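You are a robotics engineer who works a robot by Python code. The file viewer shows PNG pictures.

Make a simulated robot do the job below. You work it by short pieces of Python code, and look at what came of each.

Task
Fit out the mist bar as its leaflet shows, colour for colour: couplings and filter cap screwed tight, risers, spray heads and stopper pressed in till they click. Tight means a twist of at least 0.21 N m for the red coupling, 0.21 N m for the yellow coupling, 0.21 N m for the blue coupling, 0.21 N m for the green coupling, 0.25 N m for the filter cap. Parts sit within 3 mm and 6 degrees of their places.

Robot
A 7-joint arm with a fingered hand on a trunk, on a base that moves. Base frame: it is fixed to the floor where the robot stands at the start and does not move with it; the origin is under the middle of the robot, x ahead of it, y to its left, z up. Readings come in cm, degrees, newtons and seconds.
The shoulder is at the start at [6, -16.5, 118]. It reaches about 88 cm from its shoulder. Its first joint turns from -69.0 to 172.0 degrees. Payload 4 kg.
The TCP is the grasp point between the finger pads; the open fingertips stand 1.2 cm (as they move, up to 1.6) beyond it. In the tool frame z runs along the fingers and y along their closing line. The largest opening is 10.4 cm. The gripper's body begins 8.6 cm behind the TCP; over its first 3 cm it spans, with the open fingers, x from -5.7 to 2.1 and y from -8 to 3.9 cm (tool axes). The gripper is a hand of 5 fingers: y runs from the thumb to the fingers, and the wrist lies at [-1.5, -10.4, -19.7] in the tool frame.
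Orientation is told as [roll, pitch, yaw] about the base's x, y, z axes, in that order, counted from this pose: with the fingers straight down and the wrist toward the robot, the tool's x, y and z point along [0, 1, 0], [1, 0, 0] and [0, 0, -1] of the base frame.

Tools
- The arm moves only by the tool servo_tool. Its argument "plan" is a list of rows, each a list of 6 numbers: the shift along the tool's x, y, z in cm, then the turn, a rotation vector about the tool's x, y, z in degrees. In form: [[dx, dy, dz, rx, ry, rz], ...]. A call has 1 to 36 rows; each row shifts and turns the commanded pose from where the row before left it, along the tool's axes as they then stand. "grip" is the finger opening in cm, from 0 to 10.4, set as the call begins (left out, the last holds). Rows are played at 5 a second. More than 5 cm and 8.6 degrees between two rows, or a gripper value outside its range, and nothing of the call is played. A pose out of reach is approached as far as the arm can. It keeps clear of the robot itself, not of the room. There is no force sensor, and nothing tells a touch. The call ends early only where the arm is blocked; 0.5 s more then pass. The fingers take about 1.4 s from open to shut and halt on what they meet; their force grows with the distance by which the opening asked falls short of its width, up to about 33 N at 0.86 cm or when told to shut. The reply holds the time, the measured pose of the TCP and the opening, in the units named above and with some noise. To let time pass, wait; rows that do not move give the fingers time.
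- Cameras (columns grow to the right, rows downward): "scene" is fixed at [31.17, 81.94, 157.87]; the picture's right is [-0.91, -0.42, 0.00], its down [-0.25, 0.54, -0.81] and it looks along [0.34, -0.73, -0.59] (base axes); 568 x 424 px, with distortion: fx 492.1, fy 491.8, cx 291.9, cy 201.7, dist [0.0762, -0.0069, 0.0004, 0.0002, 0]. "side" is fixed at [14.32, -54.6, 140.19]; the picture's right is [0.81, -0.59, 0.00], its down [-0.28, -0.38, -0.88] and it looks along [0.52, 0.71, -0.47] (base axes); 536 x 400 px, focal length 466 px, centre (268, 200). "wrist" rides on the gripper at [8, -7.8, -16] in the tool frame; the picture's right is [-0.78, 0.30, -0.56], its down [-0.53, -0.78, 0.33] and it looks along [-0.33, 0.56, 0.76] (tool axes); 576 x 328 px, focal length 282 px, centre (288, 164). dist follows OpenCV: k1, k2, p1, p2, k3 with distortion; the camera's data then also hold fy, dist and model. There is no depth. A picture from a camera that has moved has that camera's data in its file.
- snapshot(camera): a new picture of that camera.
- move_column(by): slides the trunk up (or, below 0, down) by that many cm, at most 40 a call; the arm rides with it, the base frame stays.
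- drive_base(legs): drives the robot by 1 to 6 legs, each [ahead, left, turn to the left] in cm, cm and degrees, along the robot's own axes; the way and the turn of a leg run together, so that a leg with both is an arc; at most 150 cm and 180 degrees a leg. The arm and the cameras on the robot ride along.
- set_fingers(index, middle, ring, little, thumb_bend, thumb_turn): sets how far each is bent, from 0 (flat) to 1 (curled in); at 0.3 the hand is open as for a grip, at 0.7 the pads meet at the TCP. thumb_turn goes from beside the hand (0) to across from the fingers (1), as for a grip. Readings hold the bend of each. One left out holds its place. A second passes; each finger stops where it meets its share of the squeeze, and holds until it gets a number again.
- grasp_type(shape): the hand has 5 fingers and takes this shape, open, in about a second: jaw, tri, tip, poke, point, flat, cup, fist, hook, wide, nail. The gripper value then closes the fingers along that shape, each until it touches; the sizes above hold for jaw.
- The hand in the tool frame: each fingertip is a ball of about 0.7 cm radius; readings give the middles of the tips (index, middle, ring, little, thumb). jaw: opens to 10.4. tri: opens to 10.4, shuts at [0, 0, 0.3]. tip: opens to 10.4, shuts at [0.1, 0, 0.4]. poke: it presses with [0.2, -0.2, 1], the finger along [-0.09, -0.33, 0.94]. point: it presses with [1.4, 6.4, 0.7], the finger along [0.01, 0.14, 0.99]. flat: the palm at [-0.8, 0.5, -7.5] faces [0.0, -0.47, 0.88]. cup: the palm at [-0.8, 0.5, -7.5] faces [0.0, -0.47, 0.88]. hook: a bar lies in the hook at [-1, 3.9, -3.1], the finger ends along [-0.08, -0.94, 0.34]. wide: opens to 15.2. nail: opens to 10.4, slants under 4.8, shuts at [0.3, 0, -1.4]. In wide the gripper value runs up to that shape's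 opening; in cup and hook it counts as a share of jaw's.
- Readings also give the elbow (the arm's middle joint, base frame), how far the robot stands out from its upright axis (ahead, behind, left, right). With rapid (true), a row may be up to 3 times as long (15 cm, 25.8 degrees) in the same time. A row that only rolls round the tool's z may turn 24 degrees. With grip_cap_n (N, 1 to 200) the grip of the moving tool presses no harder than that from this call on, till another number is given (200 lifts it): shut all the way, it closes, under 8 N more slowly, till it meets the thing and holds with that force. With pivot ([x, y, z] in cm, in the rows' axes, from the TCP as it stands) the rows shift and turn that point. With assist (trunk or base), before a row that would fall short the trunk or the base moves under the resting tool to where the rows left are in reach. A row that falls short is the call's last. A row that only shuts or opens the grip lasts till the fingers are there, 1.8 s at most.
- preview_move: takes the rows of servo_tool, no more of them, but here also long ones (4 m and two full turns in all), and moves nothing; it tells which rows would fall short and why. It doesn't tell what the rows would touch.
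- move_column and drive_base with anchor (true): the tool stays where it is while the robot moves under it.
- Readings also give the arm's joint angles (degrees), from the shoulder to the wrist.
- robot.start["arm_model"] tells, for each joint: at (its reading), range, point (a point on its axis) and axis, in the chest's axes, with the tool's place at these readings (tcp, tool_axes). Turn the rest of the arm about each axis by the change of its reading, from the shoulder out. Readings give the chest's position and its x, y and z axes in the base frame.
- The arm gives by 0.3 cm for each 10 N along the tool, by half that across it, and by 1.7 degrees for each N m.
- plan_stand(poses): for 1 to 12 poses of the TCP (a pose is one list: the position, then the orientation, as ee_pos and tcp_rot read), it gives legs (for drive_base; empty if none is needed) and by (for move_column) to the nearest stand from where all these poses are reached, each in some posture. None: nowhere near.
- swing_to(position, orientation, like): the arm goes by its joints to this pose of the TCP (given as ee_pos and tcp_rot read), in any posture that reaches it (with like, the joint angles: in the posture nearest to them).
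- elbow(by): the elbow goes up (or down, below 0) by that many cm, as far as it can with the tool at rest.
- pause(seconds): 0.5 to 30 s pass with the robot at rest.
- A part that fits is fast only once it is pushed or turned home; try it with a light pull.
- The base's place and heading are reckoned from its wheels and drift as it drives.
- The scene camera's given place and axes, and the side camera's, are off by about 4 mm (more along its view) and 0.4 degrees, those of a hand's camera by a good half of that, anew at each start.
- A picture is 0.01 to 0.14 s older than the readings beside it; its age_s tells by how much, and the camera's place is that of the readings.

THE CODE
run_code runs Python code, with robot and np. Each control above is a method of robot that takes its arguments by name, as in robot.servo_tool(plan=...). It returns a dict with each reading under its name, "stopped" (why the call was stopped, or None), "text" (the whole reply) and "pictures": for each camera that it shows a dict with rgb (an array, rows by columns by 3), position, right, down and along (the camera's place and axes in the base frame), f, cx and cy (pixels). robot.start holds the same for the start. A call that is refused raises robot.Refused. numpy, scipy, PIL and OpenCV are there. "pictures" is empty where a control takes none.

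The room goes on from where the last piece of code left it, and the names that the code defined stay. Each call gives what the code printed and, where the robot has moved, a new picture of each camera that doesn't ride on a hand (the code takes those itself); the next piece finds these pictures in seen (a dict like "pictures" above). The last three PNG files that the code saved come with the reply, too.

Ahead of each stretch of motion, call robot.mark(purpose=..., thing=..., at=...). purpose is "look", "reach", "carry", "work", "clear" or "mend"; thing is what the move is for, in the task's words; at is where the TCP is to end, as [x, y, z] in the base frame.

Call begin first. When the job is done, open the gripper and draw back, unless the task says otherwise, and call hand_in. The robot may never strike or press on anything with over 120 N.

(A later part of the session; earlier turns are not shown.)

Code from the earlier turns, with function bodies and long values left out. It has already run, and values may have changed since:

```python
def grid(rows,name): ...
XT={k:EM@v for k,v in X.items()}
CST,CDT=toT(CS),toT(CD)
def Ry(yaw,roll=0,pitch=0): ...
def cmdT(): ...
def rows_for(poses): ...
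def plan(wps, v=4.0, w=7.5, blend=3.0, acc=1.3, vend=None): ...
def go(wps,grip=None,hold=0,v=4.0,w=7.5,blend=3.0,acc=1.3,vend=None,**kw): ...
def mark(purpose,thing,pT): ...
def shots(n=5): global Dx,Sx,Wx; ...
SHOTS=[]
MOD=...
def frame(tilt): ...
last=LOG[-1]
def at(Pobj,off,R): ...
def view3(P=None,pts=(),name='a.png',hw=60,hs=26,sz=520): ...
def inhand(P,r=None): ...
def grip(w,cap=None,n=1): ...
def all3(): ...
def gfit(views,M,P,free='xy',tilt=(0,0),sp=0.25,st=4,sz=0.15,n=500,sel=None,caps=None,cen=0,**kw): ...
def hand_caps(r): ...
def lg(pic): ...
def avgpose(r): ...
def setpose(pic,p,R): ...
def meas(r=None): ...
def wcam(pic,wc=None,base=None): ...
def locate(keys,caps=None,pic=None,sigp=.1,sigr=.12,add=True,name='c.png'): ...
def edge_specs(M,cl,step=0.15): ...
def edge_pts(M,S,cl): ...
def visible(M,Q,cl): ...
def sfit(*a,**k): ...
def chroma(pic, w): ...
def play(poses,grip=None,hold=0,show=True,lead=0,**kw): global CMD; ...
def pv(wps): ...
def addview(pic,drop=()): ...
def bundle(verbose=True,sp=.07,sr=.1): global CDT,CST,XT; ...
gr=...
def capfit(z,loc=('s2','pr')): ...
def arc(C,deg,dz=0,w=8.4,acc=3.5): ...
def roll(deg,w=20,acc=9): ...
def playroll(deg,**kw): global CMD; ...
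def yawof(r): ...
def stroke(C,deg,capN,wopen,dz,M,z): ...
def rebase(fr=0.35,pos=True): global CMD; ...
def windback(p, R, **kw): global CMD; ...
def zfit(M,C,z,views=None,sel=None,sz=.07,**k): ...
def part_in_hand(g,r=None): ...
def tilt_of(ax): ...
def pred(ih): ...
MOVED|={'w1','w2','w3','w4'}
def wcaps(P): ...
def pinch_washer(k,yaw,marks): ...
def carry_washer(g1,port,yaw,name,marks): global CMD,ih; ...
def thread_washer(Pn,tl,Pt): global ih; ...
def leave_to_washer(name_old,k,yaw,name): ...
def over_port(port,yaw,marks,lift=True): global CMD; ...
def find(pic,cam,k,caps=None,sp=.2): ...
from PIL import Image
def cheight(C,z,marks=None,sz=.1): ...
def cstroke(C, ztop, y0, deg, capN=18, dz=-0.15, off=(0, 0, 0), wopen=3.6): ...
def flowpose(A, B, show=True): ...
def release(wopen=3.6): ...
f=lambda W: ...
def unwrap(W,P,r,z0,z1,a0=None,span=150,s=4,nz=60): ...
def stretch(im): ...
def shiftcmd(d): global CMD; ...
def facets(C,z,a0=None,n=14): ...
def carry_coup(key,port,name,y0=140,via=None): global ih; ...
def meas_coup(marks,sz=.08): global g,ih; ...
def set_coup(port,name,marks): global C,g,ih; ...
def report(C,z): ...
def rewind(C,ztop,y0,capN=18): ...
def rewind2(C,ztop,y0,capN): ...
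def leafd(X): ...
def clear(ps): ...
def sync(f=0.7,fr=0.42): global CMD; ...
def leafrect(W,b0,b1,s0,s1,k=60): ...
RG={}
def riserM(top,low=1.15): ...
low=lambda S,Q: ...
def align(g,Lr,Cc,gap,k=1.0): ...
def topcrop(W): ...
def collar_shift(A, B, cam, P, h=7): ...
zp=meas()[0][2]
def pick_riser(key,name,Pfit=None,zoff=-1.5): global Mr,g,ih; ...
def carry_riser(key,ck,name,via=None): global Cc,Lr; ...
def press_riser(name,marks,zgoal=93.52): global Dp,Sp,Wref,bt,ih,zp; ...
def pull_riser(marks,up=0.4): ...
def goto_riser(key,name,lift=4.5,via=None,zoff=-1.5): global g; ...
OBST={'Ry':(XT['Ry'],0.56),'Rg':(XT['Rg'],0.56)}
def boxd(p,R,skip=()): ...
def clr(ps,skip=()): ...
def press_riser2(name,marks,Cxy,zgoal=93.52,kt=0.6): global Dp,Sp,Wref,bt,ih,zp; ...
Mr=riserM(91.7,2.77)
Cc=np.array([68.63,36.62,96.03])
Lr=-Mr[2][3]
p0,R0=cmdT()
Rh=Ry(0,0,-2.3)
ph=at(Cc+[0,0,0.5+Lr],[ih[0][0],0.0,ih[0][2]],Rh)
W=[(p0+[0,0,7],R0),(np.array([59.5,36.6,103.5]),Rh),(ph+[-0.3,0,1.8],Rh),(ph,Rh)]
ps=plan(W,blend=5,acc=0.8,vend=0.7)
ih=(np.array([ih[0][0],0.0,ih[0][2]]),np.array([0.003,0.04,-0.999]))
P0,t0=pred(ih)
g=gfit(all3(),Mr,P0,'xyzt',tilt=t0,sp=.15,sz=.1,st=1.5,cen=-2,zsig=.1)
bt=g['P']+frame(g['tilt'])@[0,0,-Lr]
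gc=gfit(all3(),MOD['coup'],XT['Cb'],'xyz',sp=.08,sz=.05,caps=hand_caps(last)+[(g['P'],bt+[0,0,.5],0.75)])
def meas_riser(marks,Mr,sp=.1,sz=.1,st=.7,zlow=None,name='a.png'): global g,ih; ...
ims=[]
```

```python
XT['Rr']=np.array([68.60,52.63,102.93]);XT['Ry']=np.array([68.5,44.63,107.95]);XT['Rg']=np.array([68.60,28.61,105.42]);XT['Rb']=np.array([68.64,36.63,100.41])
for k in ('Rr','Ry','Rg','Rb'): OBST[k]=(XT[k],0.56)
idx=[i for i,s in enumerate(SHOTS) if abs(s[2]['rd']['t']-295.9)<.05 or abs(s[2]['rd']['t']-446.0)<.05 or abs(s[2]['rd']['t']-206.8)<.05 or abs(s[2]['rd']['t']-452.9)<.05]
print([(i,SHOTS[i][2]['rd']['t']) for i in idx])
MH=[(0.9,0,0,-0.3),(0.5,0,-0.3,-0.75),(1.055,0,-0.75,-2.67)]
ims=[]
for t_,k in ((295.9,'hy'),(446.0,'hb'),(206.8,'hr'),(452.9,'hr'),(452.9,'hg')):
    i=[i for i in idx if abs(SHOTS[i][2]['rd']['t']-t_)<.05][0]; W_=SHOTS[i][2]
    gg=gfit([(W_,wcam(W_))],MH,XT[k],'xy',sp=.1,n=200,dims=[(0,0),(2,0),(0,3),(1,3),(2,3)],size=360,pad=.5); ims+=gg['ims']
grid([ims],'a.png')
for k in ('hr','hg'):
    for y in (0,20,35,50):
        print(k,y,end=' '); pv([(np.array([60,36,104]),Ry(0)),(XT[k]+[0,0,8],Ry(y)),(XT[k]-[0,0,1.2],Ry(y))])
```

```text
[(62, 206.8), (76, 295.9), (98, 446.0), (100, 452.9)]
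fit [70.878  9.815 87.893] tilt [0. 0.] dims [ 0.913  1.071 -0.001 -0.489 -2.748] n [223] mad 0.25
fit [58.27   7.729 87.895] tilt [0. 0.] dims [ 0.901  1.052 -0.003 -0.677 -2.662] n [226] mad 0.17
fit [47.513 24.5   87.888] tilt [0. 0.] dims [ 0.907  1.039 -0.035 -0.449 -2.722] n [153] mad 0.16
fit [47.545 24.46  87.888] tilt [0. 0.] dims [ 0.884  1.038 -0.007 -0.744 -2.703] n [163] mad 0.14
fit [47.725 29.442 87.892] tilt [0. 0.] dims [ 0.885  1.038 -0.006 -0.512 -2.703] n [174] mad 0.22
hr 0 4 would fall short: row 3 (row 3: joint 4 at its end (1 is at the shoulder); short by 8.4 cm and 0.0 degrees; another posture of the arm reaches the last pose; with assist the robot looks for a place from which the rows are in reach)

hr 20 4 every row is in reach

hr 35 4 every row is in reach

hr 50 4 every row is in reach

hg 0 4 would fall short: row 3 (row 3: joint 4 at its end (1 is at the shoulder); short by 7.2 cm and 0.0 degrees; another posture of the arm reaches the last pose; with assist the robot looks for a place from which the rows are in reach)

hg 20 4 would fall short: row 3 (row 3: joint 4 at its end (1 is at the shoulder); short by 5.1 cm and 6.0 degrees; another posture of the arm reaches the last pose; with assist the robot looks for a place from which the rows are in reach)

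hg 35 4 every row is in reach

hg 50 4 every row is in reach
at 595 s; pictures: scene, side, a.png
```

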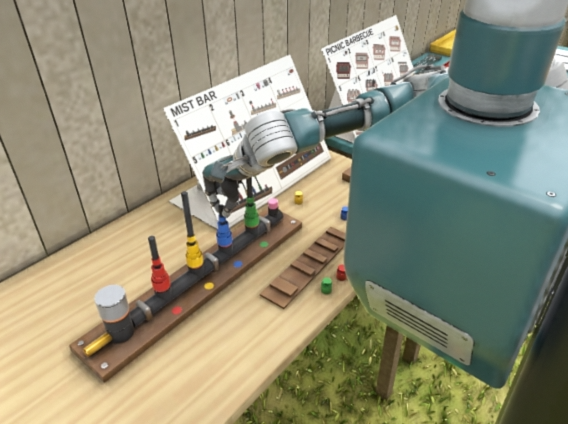

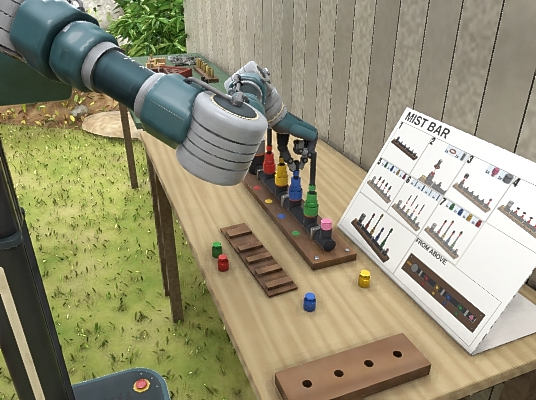

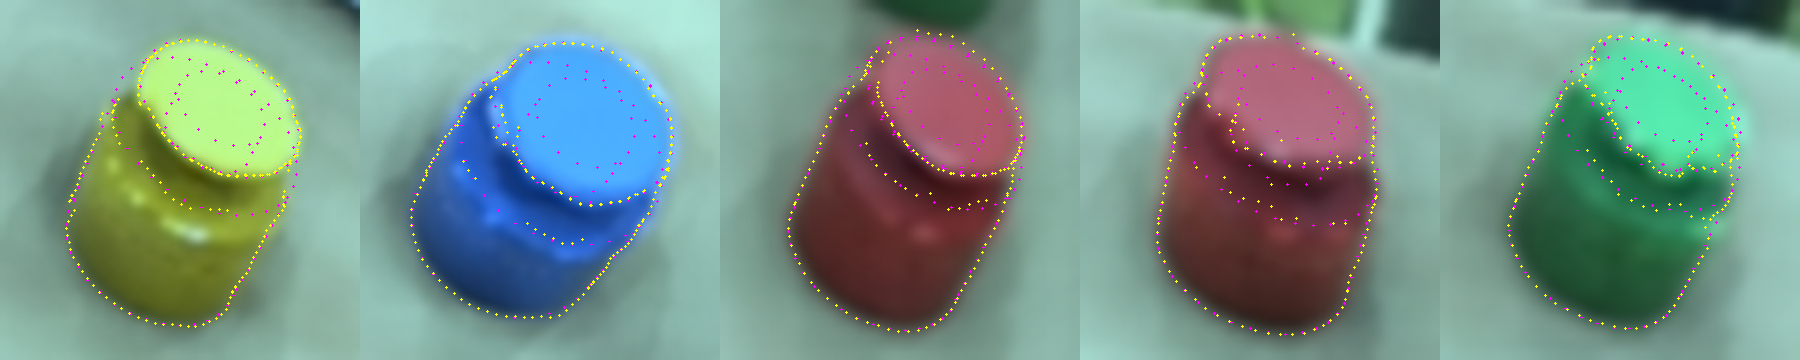

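```python
MH=[(0.9,0,0,-0.15),(0.5,0,-0.15,-0.8),(1.05,0,-0.8,-2.68)]
nosh=lambda S,Q:~((Q[:,2]<-0.16)&(Q[:,2]>-1.05))
def goto_head(key,name,W0,yaw=0,skip=()):
    global g
    pg_=at(XT[key],[0.03,0.0,-1.3],Ry(yaw))
    W=W0+[(pg_+[0,0.3,8],Ry(yaw)),(pg_,Ry(yaw))]
    ps=plan(W,blend=5,vend=0.55); c_=clr(ps,skip); print(len(ps),c_,clr(ps)[:6],'leaflet',min(clear(ps)))
    assert min(c_)>0.9 and 'every row' in robot.preview_move(plan=rows_for(ps)[0])['text']
    mark('reach',name,pg_)
    play(ps,grip=3.3,lead=1)
    shots(6)
    g=gfit(all3()[:1],MH,XT[key],'xy',sp=.15,sel=nosh); print('in hand',inhand(g['P']))
    grid([g['ims']],'a.png'); view3(name='b.png',hs=30)
p0,R0=cmdT()
goto_head('hb','blue spray head',[(p0+[0,0,4.6],R0),(np.array([59.5,36.6,104]),Ry(0))],skip=('Rb',))
```

```text
18 [1.3, 1.3, 1.8, 2.2, 3.4, 4.1, 4.1, 4.4, 6.6, 9.7, 13.1, 16.2, 17.5, 17.9, 17.9, 18.0, 18.0, 18.0] [-0.6, 0.3, 1.8, 2.2, 3.4, 4.1] leaflet 11.7
t 600.6 T [58.421  7.47  86.594] [-0.16  -0.185 -0.021] err [ 0.111 -0.134 -0.001] [-0.16  -0.185 -0.021] w 3.18 stop None 
 q [36.9, 83.1, -81.0, 105.5, 21.3, -24.1, 68.9] chest z 132.11 tips [[0.04, 2.34, 0.51], [-0.9, -0.44, -4.74], [-0.02, -2.44, 0.31]]
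fit [58.348  7.65  87.895] tilt [0. 0.] dims [] n [148] mad 0.32
in hand [ 0.177 -0.069 -1.301]
at 601 s; pictures: scene, side, a.png, b.png
```

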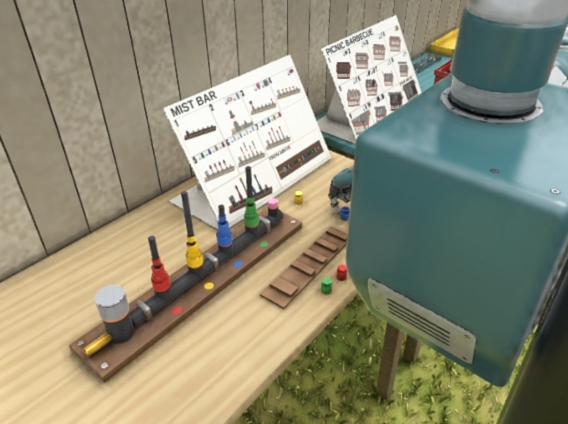

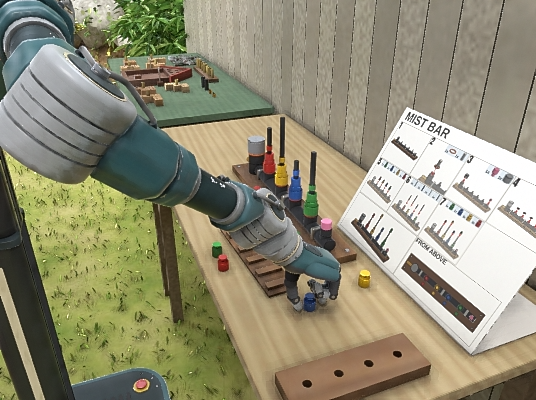

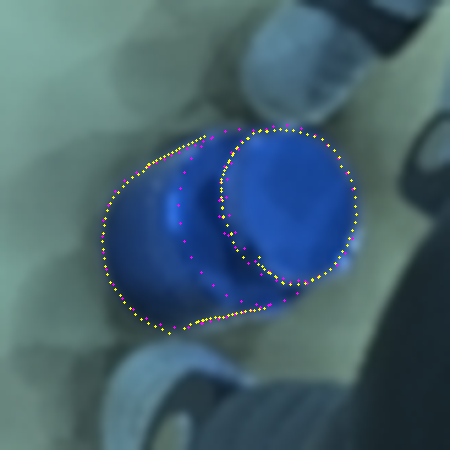

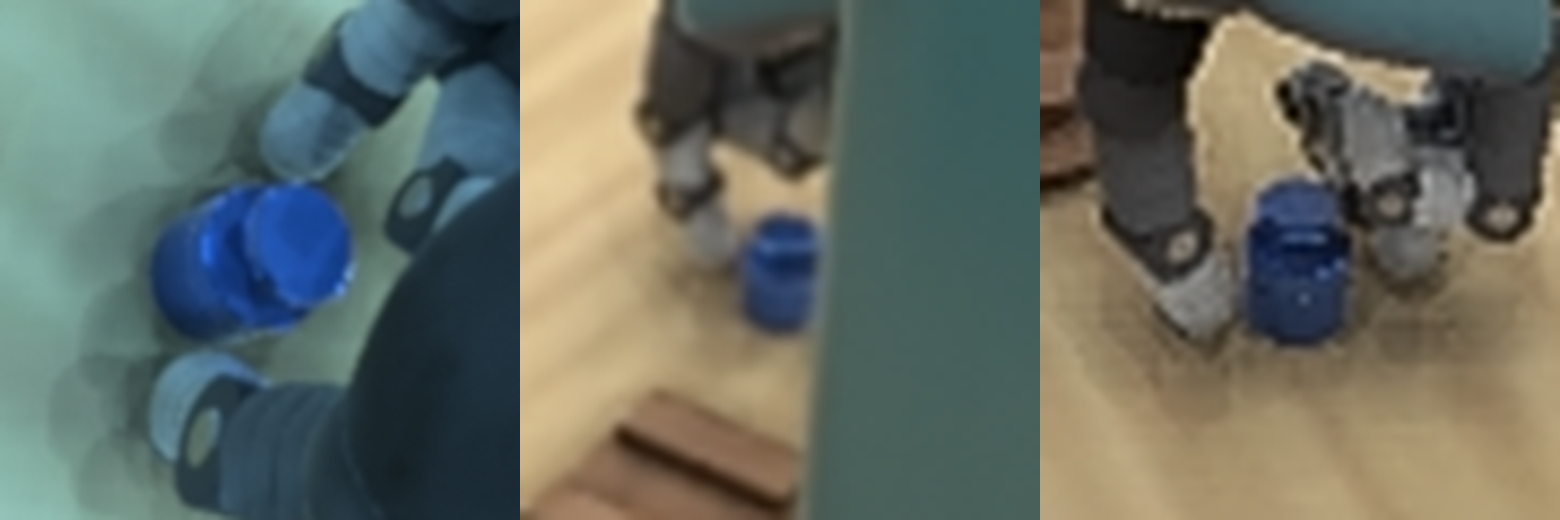

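```python
def grip_head(key):
    global g,ih
    P=g['P']; grip(0,20); shots(6)
    g=gfit(all3()[::2],MH,P,'xyt',sp=.15,st=3,cen=-1.6,sel=nosh); ih=part_in_hand(g); print(ih); MOVED.add(key)
    grid([g['ims']],'a.png'); view3(name='b.png',hs=24,hw=45)
grip_head('hb')
```

```text
t 602.1 T [58.434  7.457 86.622] [-0.176 -0.191 -0.026] err [ 0.124 -0.146  0.028] [-0.176 -0.191 -0.026] w 1.59 stop None 
 q [36.9, 83.1, -81.0, 105.5, 21.3, -24.1, 68.9] chest z 132.11 tips [[0.49, 1.39, 0.36], [-0.93, -0.25, -5.07], [-0.28, -1.55, 0.18]]
fit [58.574  7.633 87.894] tilt [ 1.89 -1.1 ] dims [] n [127, 43] mad 0.28
(array([ 0.172,  0.144, -1.272]), array([-0.036, -0.016, -0.999]))
at 602 s; pictures: scene, side, a.png, b.png
```

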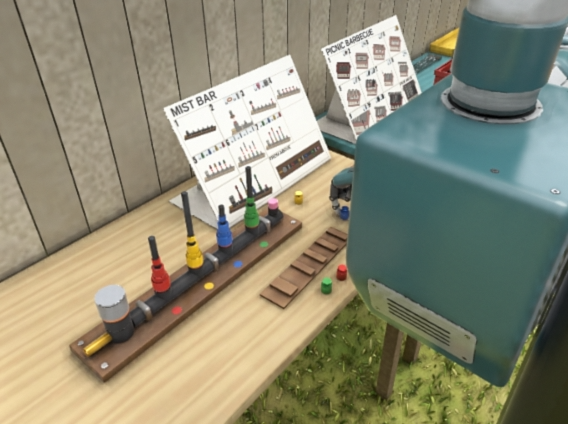

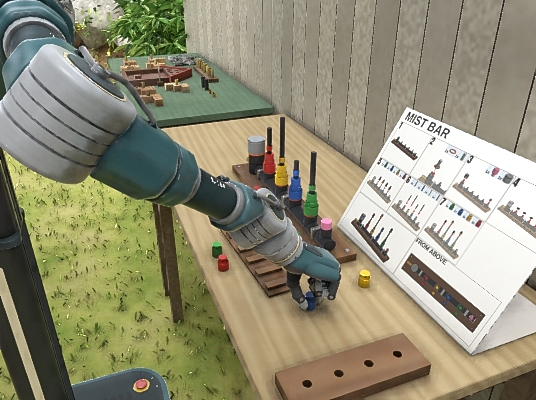

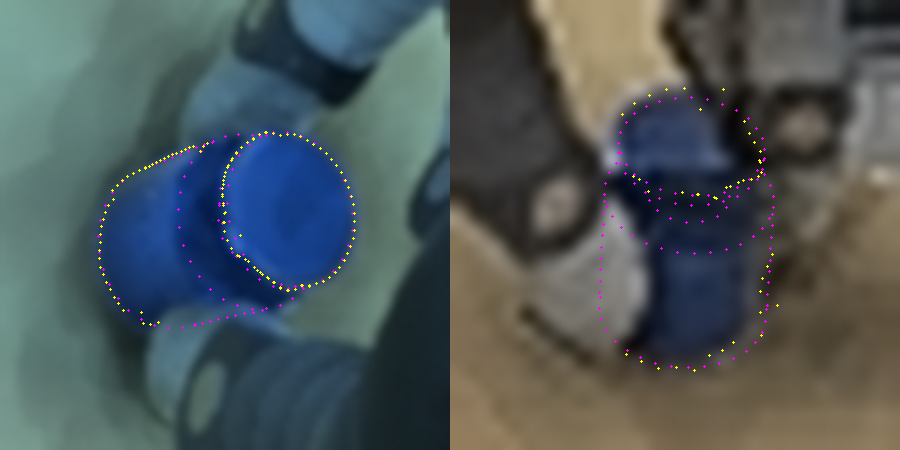

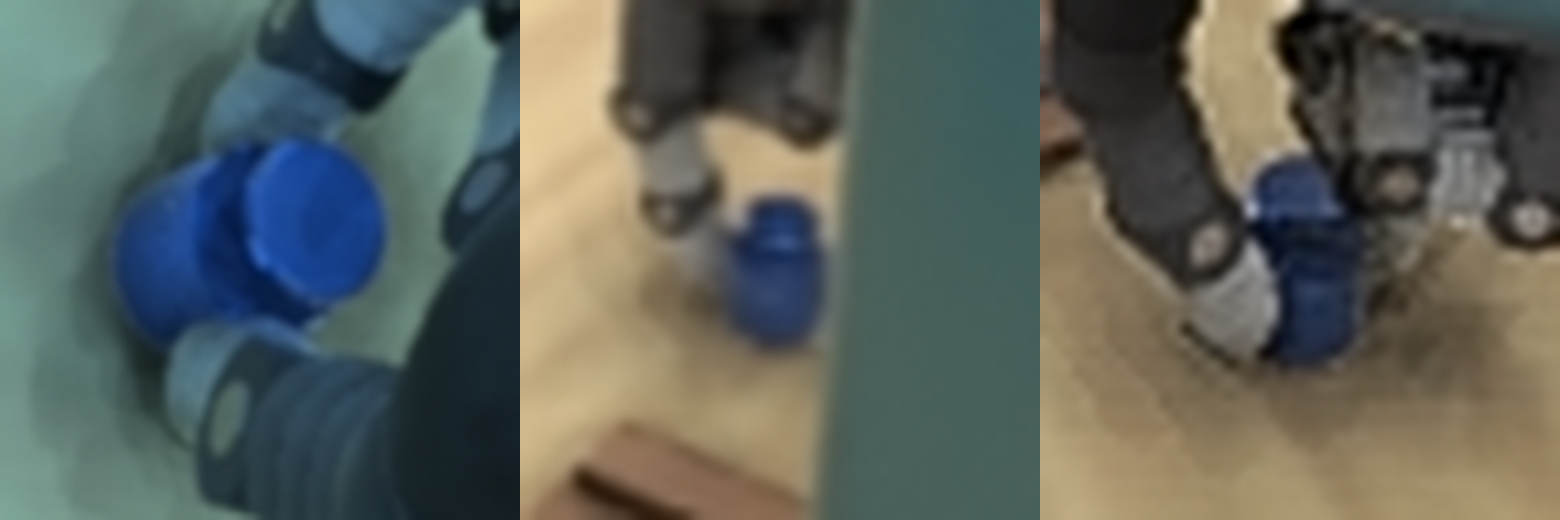

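```python
RM={'Rr':94.2,'Ry':99.2,'Rg':96.7,'Rb':91.7}
def carry_head(rk,name,W0,yaw=0,Rh=None):
    global Tt
    Tt=XT[rk]; Rh=Ry(yaw) if Rh is None else Rh
    ph=at(Tt+[0,0,0.55+2.68],[ih[0][0],ih[0][1],ih[0][2]],Rh)
    W=W0+[(ph+[-0.3,0,1.8],Rh),(ph,Rh)]
    ps=plan(W,blend=5,acc=0.9,vend=0.6); c_=clr(ps,(rk,)); print(len(ps),c_,'pressed',boxd(ph-[0,0,2.2],Rh,(rk,)),'leaflet',min(clear(ps)))
    assert min(c_)>0.9 and 'every row' in robot.preview_move(plan=rows_for(ps)[0])['text']
    mark('carry',name,ph-[0,0,2]); play(ps)
def meas_head(rk,marks,sp=.15,st=3,sz=.08,views=None):
    global g,gr,bt,Tr
    shots(10); locate(marks,name=None); P0,t0=pred(ih); V=views or all3()
    V=all3()
    g=gfit(V,MH,P0,'xyzt',tilt=t0,sp=sp,sz=sz,st=st,cen=-1.6,zsig=.1,sel=nosh,size=380); bt=g['P']+frame(g['tilt'])@[0,0,-2.68]
    M_=riserM(RM[rk],0.9); caps=hand_caps(last)+[(g['P']+frame(g['tilt'])@[0,0,-0.6],g['P']+frame(g['tilt'])@[0,0,-1.9],1.2)]
    gr=gfit(V,M_,XT[rk],'xyt',sp=.08,st=.4,n=300,size=380,cen=M_[2][3],sel=lambda S,Q:Q[:,2]>M_[2][2]-0.5,caps=caps,tsig=.7); Tr=gr['P']
    print('head bottom',bt,'riser top',Tr,'offset',bt-Tr,part_in_hand(g))
    grid([g['ims'],gr['ims']],'a.png'); view3(XT[rk]+[0,0,1.2],name='b.png',hw=36,hs=20)
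p0,R0=cmdT()
carry_head('Rb','blue spray head',[(p0+[0,0.3,9],R0),(np.array([59.5,36.5,104.3]),Ry(0))])
meas_head('Rb',['dy','db','dr'])
```

```text
18 [18.0, 18.0, 17.9, 17.6, 16.1, 12.8, 9.4, 6.4, 4.4, 4.1, 4.1, 3.4, 2.4, 2.0, 2.0, 1.7, 1.5, 1.5] pressed 1.488426229941346 leaflet 12.7
t 606.1 T [ 68.645  36.359 102.402] [-0.182 -0.222 -0.026] err [ 0.149 -0.1    0.035] [-0.182 -0.222 -0.026] w 1.53 stop None 
 q [63.7, 46.8, -76.8, 118.0, 36.3, -79.4, 70.9] chest z 131.92 tips [[-0.01, 1.41, 0.43], [-0.93, -0.16, -5.92], [0.0, -1.55, 0.24]]
located [ 68.562  36.408 102.347] [-0.177 -0.201 -0.005] shift [-0.083  0.049 -0.055  0.006  0.021  0.02 ] res {'dy': 0.09, 'db': 0.11, 'dr': 0.12}
  minus cmd [ 0.066 -0.051 -0.02 ] [-0.177 -0.201 -0.006]
fit [ 68.52   36.584 103.788] tilt [ 0.083 -1.595] dims [] n [106, 42, 44] mad 0.25
fit [ 68.672  36.558 100.409] tilt [2.22  0.871] dims [] n [106, 65, 64] mad 0.28
head bottom [ 68.595  36.588 101.109] riser top [ 68.672  36.558 100.409] offset [-0.077  0.029  0.7  ] (array([ 0.172, -0.036, -1.442]), array([-0.005, -0.024, -1.   ]))
at 606 s; pictures: scene, side, a.png, b.png
```

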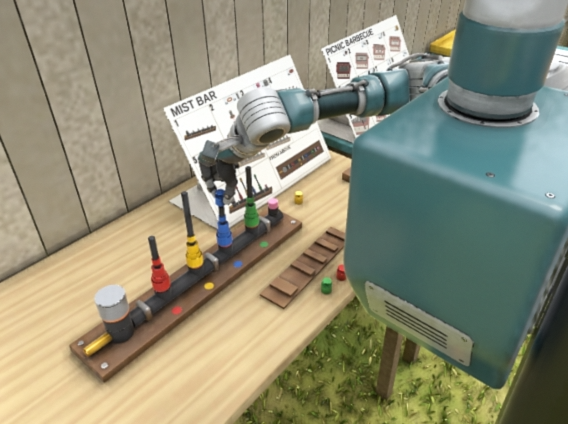

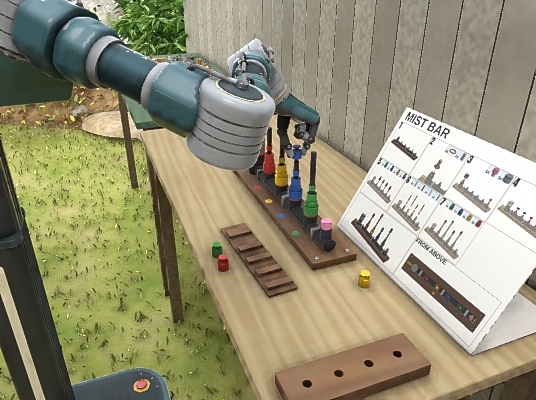

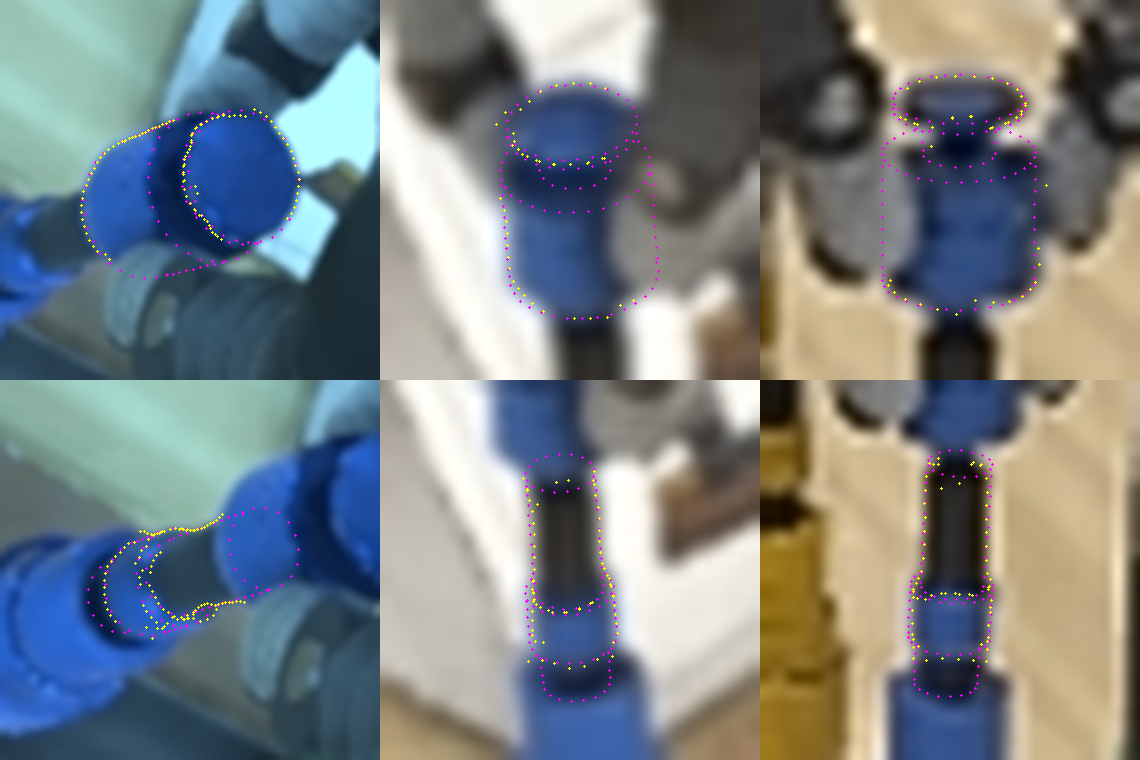

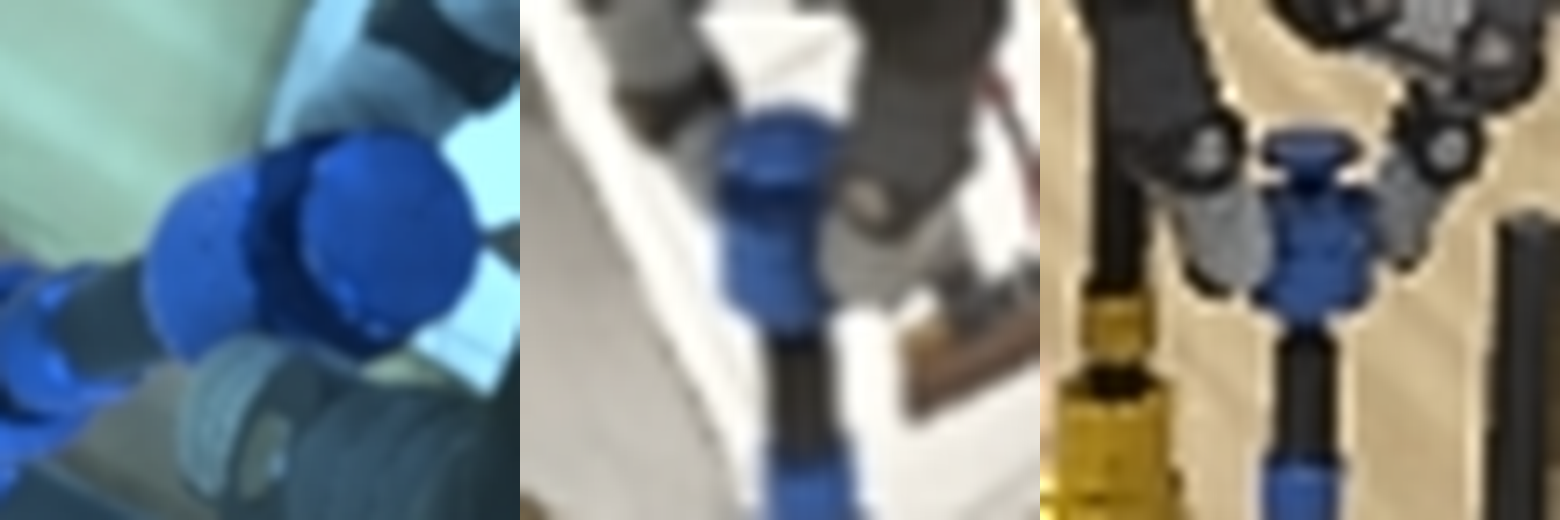

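```python
ih=part_in_hand(g); rebase(); p,R=cmdT(); z0=p[2]; zb0=bt[2]; Wref=Wx
D=frame(np.array(g['tilt'])*0.7).T; d=np.array([68.65-bt[0],36.60-bt[1],0])*0.85
p1=bt+D@(p-bt)+d; R1=D@R; mark('work','blue spray head',p1-[0,0,2.6])
go([(p1-[0,0,0.3],R1),(p1-[0,0,1.9],R1)],v=0.5,w=3,acc=0.2,blend=0.1,vend=0.15)
def head_state(rk,marks,zoom=True):
    global zp,g
    shots(8); locate(marks,name=None); zp=meas()[0][2]; P0,t0=pred(ih)
    g=gfit(all3(),MH,P0,'xyzt',tilt=t0,sp=.1,sz=.15,st=2,cen=-1.6,zsig=.2,sel=nosh,size=380); print(part_in_hand(g))
    print('hand came down %.2f -> depth %.2f if no slip; fit depth %.2f; overtravel %.2f'%(z0-zp,XT[rk][2]-(zb0-(z0-zp)),XT[rk][2]-(g['P'][2]-2.68),zp-cmdT()[0][2]))
    grid([g['ims']],'a.png'); view3(XT[rk]+[0,0,0.2],name='b.png',hw=36,hs=20)
head_state('Rb',['dy','db'])
```

```text
t 607.8 T [ 68.766  36.536 100.716] [ 0.128  0.824 -0.034] err [0.133 0.117 0.268] [ 0.248 -0.222 -0.036] w 1.59 stop None 
 q [62.3, 46.3, -77.1, 115.9, 35.9, -77.8, 70.4] chest z 131.9 tips [[-0.05, 1.45, 0.33], [-0.93, -0.16, -5.92], [0.0, -1.55, 0.24]]
located [ 68.691  36.419 100.721] [ 0.1    0.845 -0.018] shift [-0.075 -0.117  0.005 -0.028  0.021  0.017] res {'dy': 0.06, 'db': 0.06}
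  minus cmd [0.058 0.    0.274] [ 0.22  -0.201 -0.019]
fit [ 68.713  36.617 102.367] tilt [1.76  3.122] dims [] n [109, 42, 43] mad 0.18
(array([ 0.2  , -0.003, -1.645]), array([-0.029,  0.04 , -0.999]))
hand came down 1.63 -> depth 0.93 if no slip; fit depth 0.72; overtravel 0.27
at 608 s; pictures: scene, side, a.png, b.png
```

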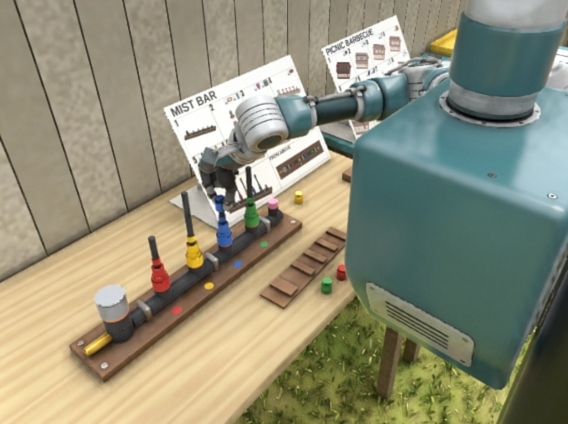

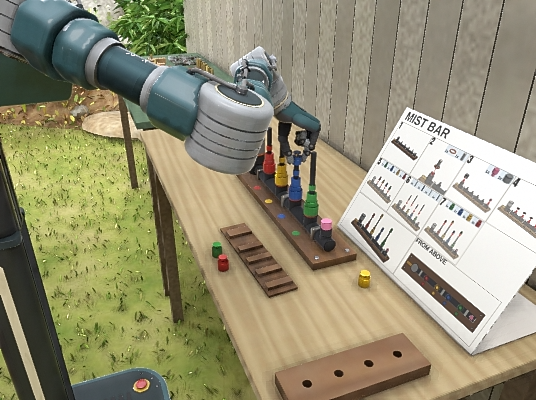

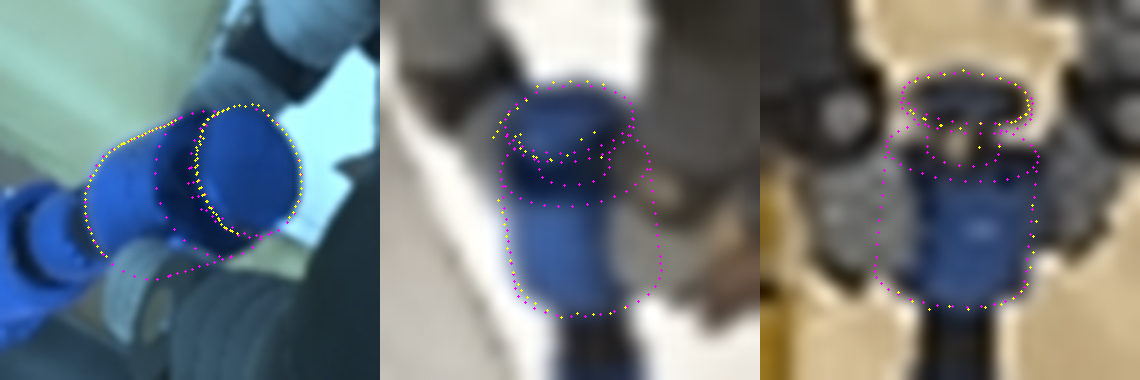

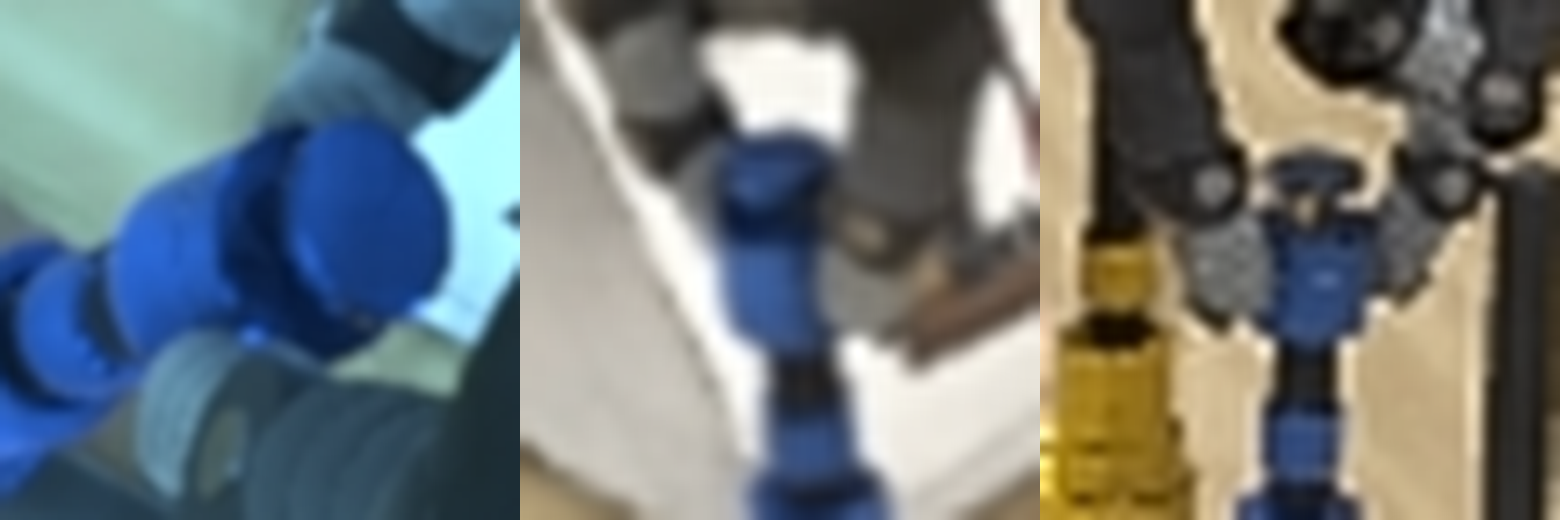

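```python
S1,D1=Sx,Dx
p,R=cmdT(); go([(p+[-0.1,0.03,-0.42],R)],v=0.2,acc=0.12)
head_state('Rb',['dy','db'])
Ph=XT['Rb']+[0,0,-0.6]
print('head moved',collar_shift(S1,Sx,CST,Ph),collar_shift(D1,Dx,CDT,Ph))
```

```text
t 609.0 T [ 68.784  36.444 100.299] [ 0.112  0.824 -0.034] err [ 0.251 -0.006  0.271] [ 0.232 -0.222 -0.035] w 1.59 stop None 
 q [61.9, 46.3, -77.3, 115.9, 35.3, -77.5, 70.6] chest z 131.89 tips [[-0.05, 1.45, 0.33], [-0.93, -0.16, -5.92], [0.0, -1.55, 0.24]]
located [ 68.691  36.427 100.315] [ 0.105  0.849 -0.022] shift [-0.093 -0.016  0.017 -0.006  0.025  0.012] res {'dy': 0.08, 'db': 0.11}
  minus cmd [ 0.158 -0.022  0.287] [ 0.225 -0.197 -0.023]
fit [ 68.676  36.662 102.039] tilt [1.227 2.538] dims [] n [106, 39, 43] mad 0.22
(array([ 0.238, -0.04 , -1.723]), array([-0.02 ,  0.029, -0.999]))
hand came down 2.03 -> depth 1.33 if no slip; fit depth 1.05; overtravel 0.29
head moved (np.float64(-0.33999999999999964), np.float32(0.062588416)) (np.float64(-0.3199999999999996), np.float32(0.08879941))
at 609 s; pictures: scene, side, a.png, b.png
```

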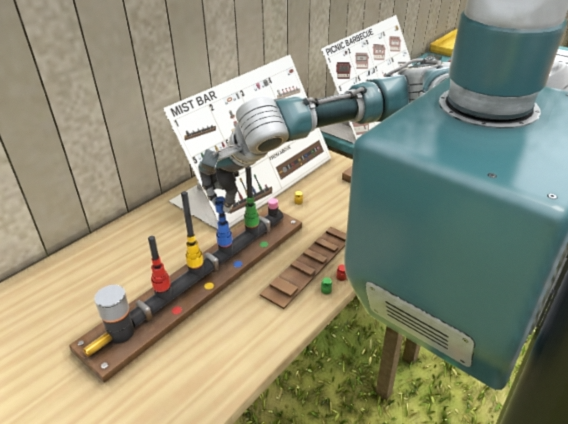

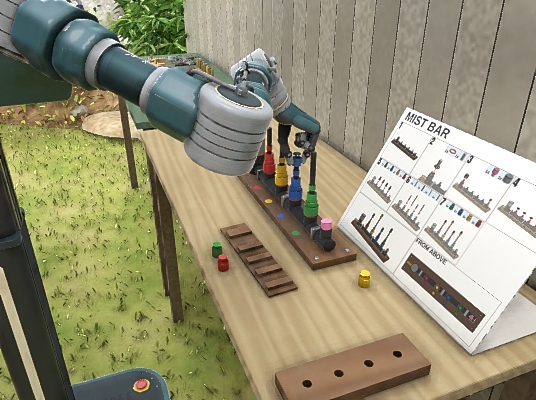

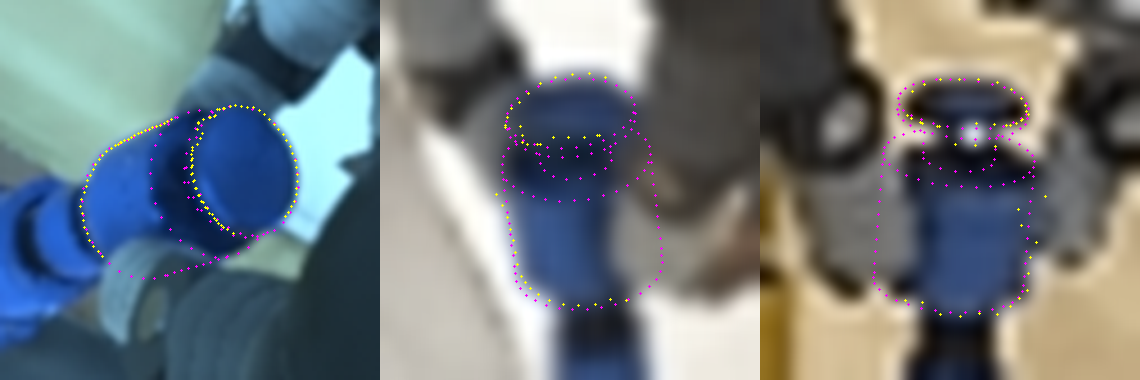

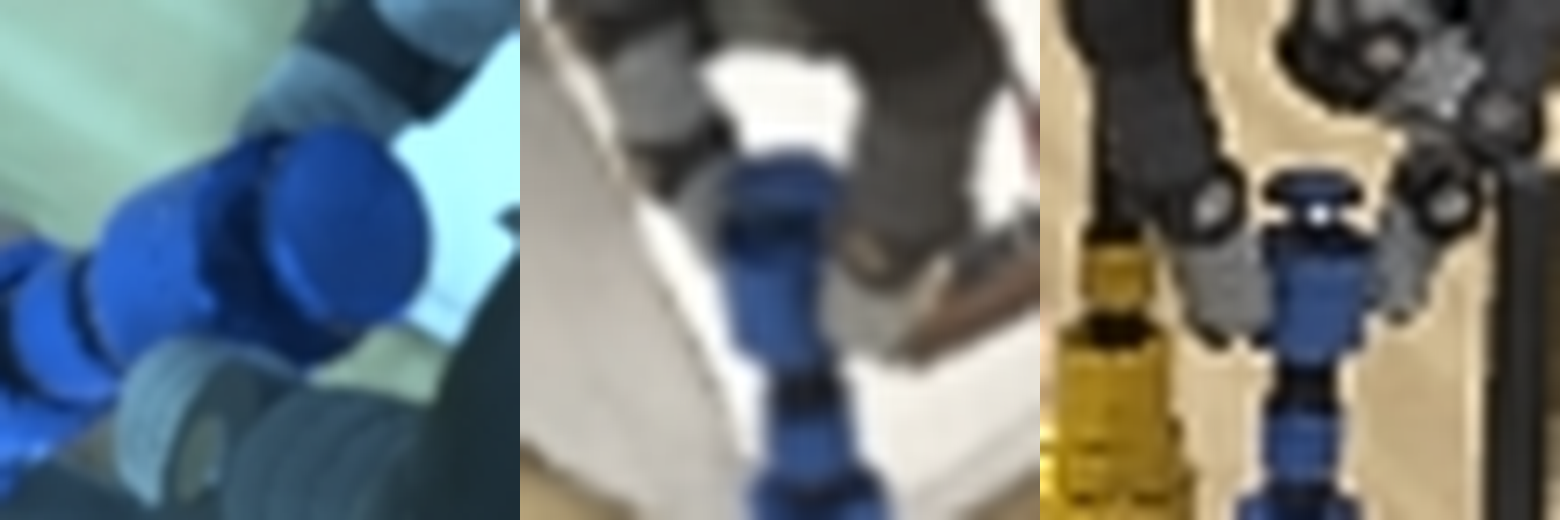

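```python
S1,D1=Sx,Dx
p,R=cmdT(); go([(p+[-0.03,0.03,-0.55],R)],v=0.2,acc=0.12)
head_state('Rb',['dy','db'])
Ph=XT['Rb']+[0,0,-0.9]
print('head moved',collar_shift(S1,Sx,CST,Ph,5),collar_shift(D1,Dx,CDT,Ph,5), collar_shift(D1,Dx,CDT,XT['Rb']+[0,0,1.6],5))
```

```text
t 610.1 T [ 68.672  36.509 100.145] [ 0.197  0.51  -0.055] err [0.169 0.029 0.667] [ 0.317 -0.536 -0.057] w 1.6 stop None 
 q [61.4, 46.2, -77.4, 115.6, 34.7, -77.0, 70.7] chest z 131.94 tips [[0.19, 1.44, 0.27], [-0.93, -0.16, -5.92], [0.0, -1.55, 0.24]]
located [ 68.656  36.44  100.142] [ 0.179  0.515 -0.054] shift [-0.016 -0.069 -0.003 -0.018  0.005  0.001] res {'dy': 0.05, 'db': 0.03}
  minus cmd [ 0.153 -0.04   0.664] [ 0.299 -0.531 -0.055]
fit [ 68.653  36.636 101.845] tilt [0.66 1.51] dims [] n [108, 40, 44] mad 0.21
(array([ 0.201, -0.019, -1.702]), array([-0.008,  0.017, -1.   ]))
hand came down 2.20 -> depth 1.51 if no slip; fit depth 1.24; overtravel 0.66
head moved (np.float64(-0.25999999999999956), np.float32(0.006494348)) (np.float64(-0.23999999999999955), np.float32(0.02299757)) (np.float64(-0.23999999999999955), np.float32(0.42600682))
at 610 s; pictures: scene, side, a.png, b.png
```

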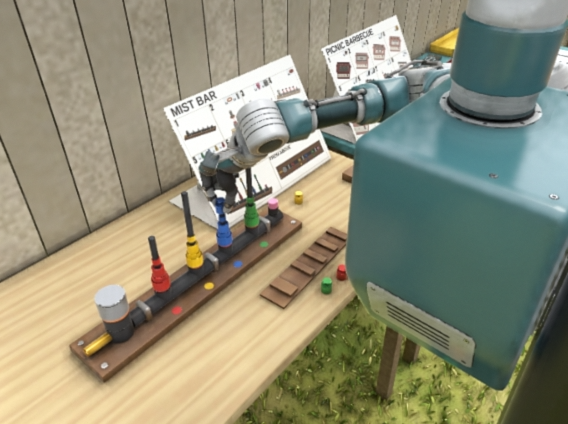

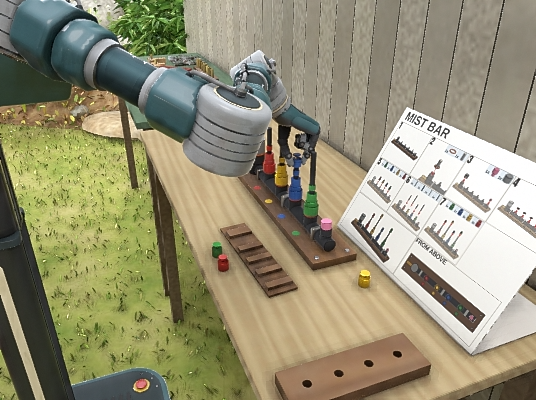

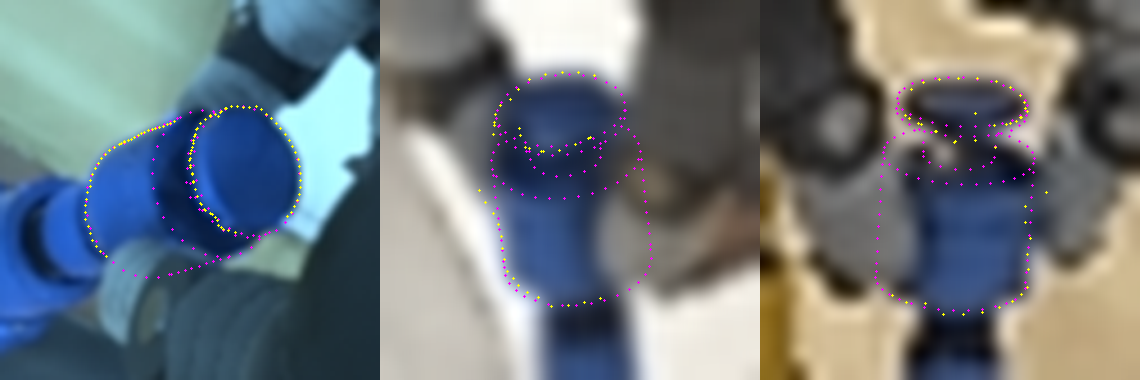

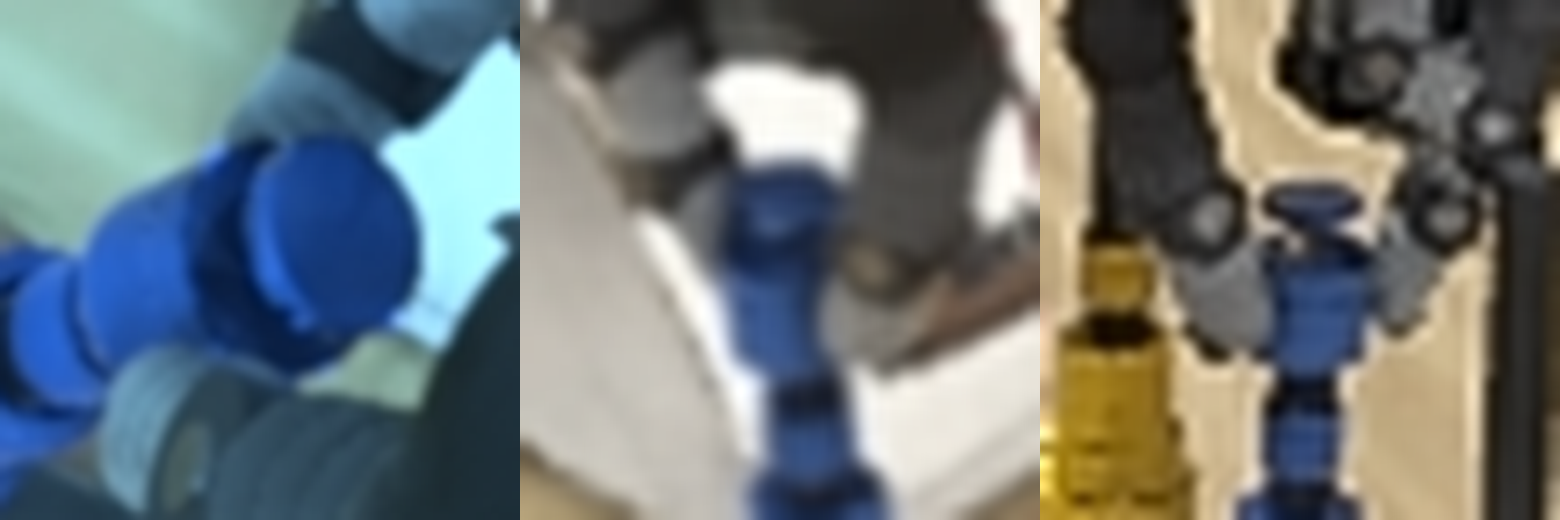

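```python
def pull_head(rk,marks,up=0.45):
    S1,D1=Sx,Dx; p,R=cmdT(); z1=zp; go([(np.r_[p[:2],zp+up],R)],v=0.4,acc=0.25)
    shots(8); locate(marks,name=None); Ph=XT[rk]+[0,0,-1.25]
    print('head bottom rose',collar_shift(S1,Sx,CST,Ph,4),collar_shift(D1,Dx,CDT,Ph,4),'top',collar_shift(D1,Dx,CDT,XT[rk]+[0,0,1.4],4),'hand rose %.2f of %.2f'%(meas()[0][2]-z1,up))
    view3(XT[rk]+[0,0,0.2],name='b.png',hw=36,hs=20)
pull_head('Rb',['dy','db'])
```

```text
t 610.9 T [ 68.732  36.478 100.303] [-0.005  1.085 -0.016] err [ 0.229 -0.001 -0.289] [ 0.115  0.039 -0.015] w 1.58 stop None 
 q [61.7, 46.3, -77.1, 116.2, 35.4, -77.9, 70.5] chest z 131.93 tips [[0.0, 1.34, 0.35], [-0.93, -0.16, -5.92], [0.15, -1.5, 0.3]]
located [ 68.629  36.44  100.28 ] [-0.018  1.107 -0.007] shift [-0.102 -0.038 -0.024 -0.013  0.022  0.009] res {'dy': 0.09, 'db': 0.07}
  minus cmd [ 0.126 -0.04  -0.313] [ 0.102  0.061 -0.006]
head bottom rose (np.float64(0.1400000000000008), np.float32(0.018524678)) (np.float64(0.020000000000000684), np.float32(0.04644878)) top (np.float64(0.0400000000000007), np.float32(0.121915706)) hand rose 0.14 of 0.45
at 611 s; pictures: scene, side, b.png
```

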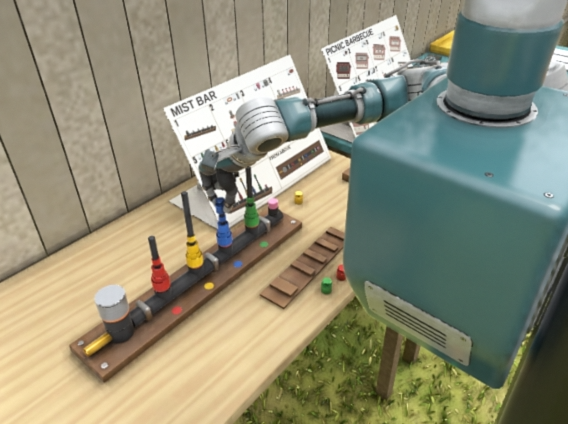

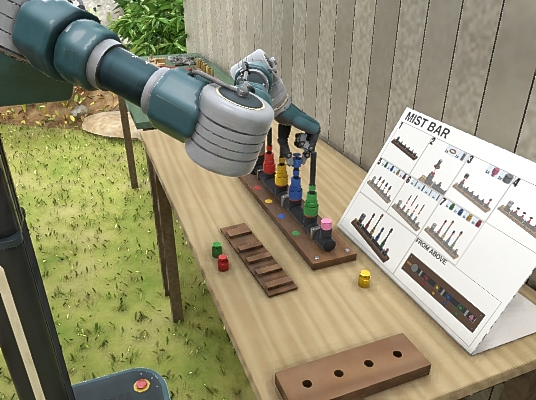

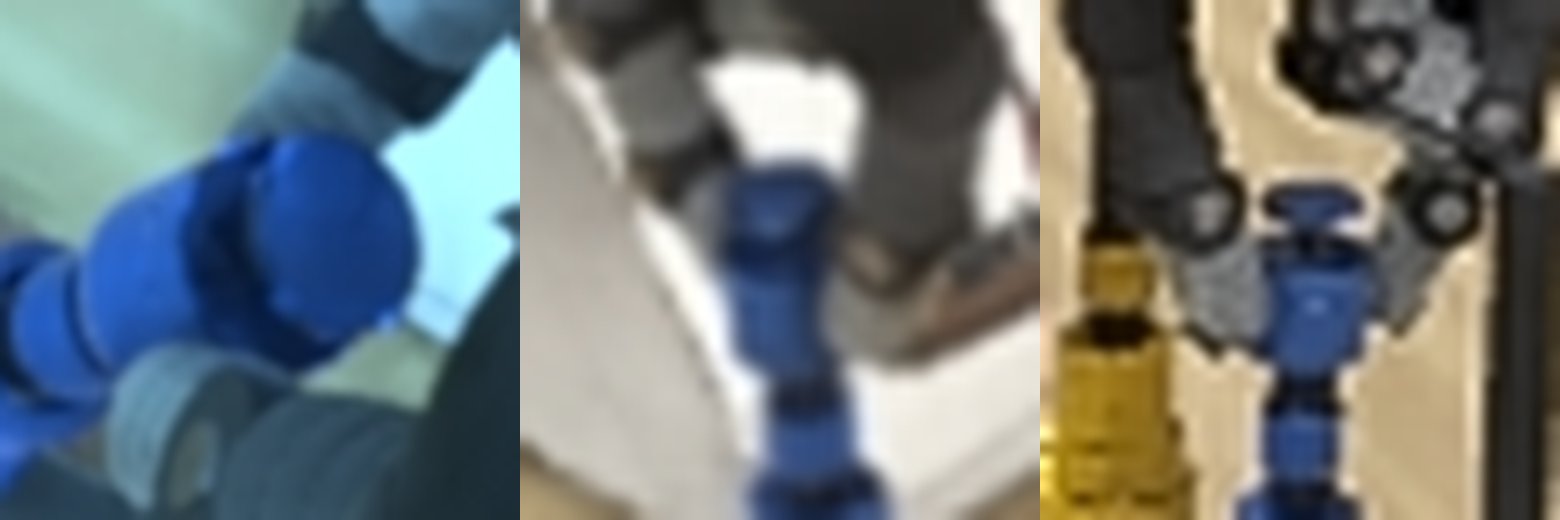

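```python
OBST['Rb']=(np.array([68.65,36.62,101.8]),1.06); sync(0.3,0.3) if False else None
p0,R0=cmdT(); shiftcmd([0.08,0,0]); p0,R0=cmdT()
goto_head('hr','red spray head',[(p0+[0,0,4.8],R0),(np.array([59.5,36.6,105]),Ry(0))],yaw=38,skip=('Rb',))
```

```text
16 [1.5, 1.7, 2.8, 2.8, 4.1, 5.5, 7.1, 9.0, 11.1, 13.0, 14.0, 14.4, 14.5, 14.5, 14.5, 14.5] [-1.1, -0.5, 1.2, 1.5, 3.9, 5.5] leaflet 12.1
t 615.5 T [47.454 24.509 86.496] [ 0.019 -0.174 38.139] err [-0.105  0.082 -0.092] [ 0.122 -0.125  0.139] w 3.53 stop None 
 q [35.3, 81.8, -89.9, 125.8, 11.3, -22.5, 48.9] chest z 131.84 tips [[-0.06, 2.34, 0.37], [-0.9, -0.4, -4.69], [0.07, -2.5, 0.34]]
fit [47.532 24.584 87.888] tilt [0. 0.] dims [] n [145] mad 0.31
in hand [ 0.011  0.112 -1.391]
at 616 s; pictures: scene, side, a.png, b.png
```

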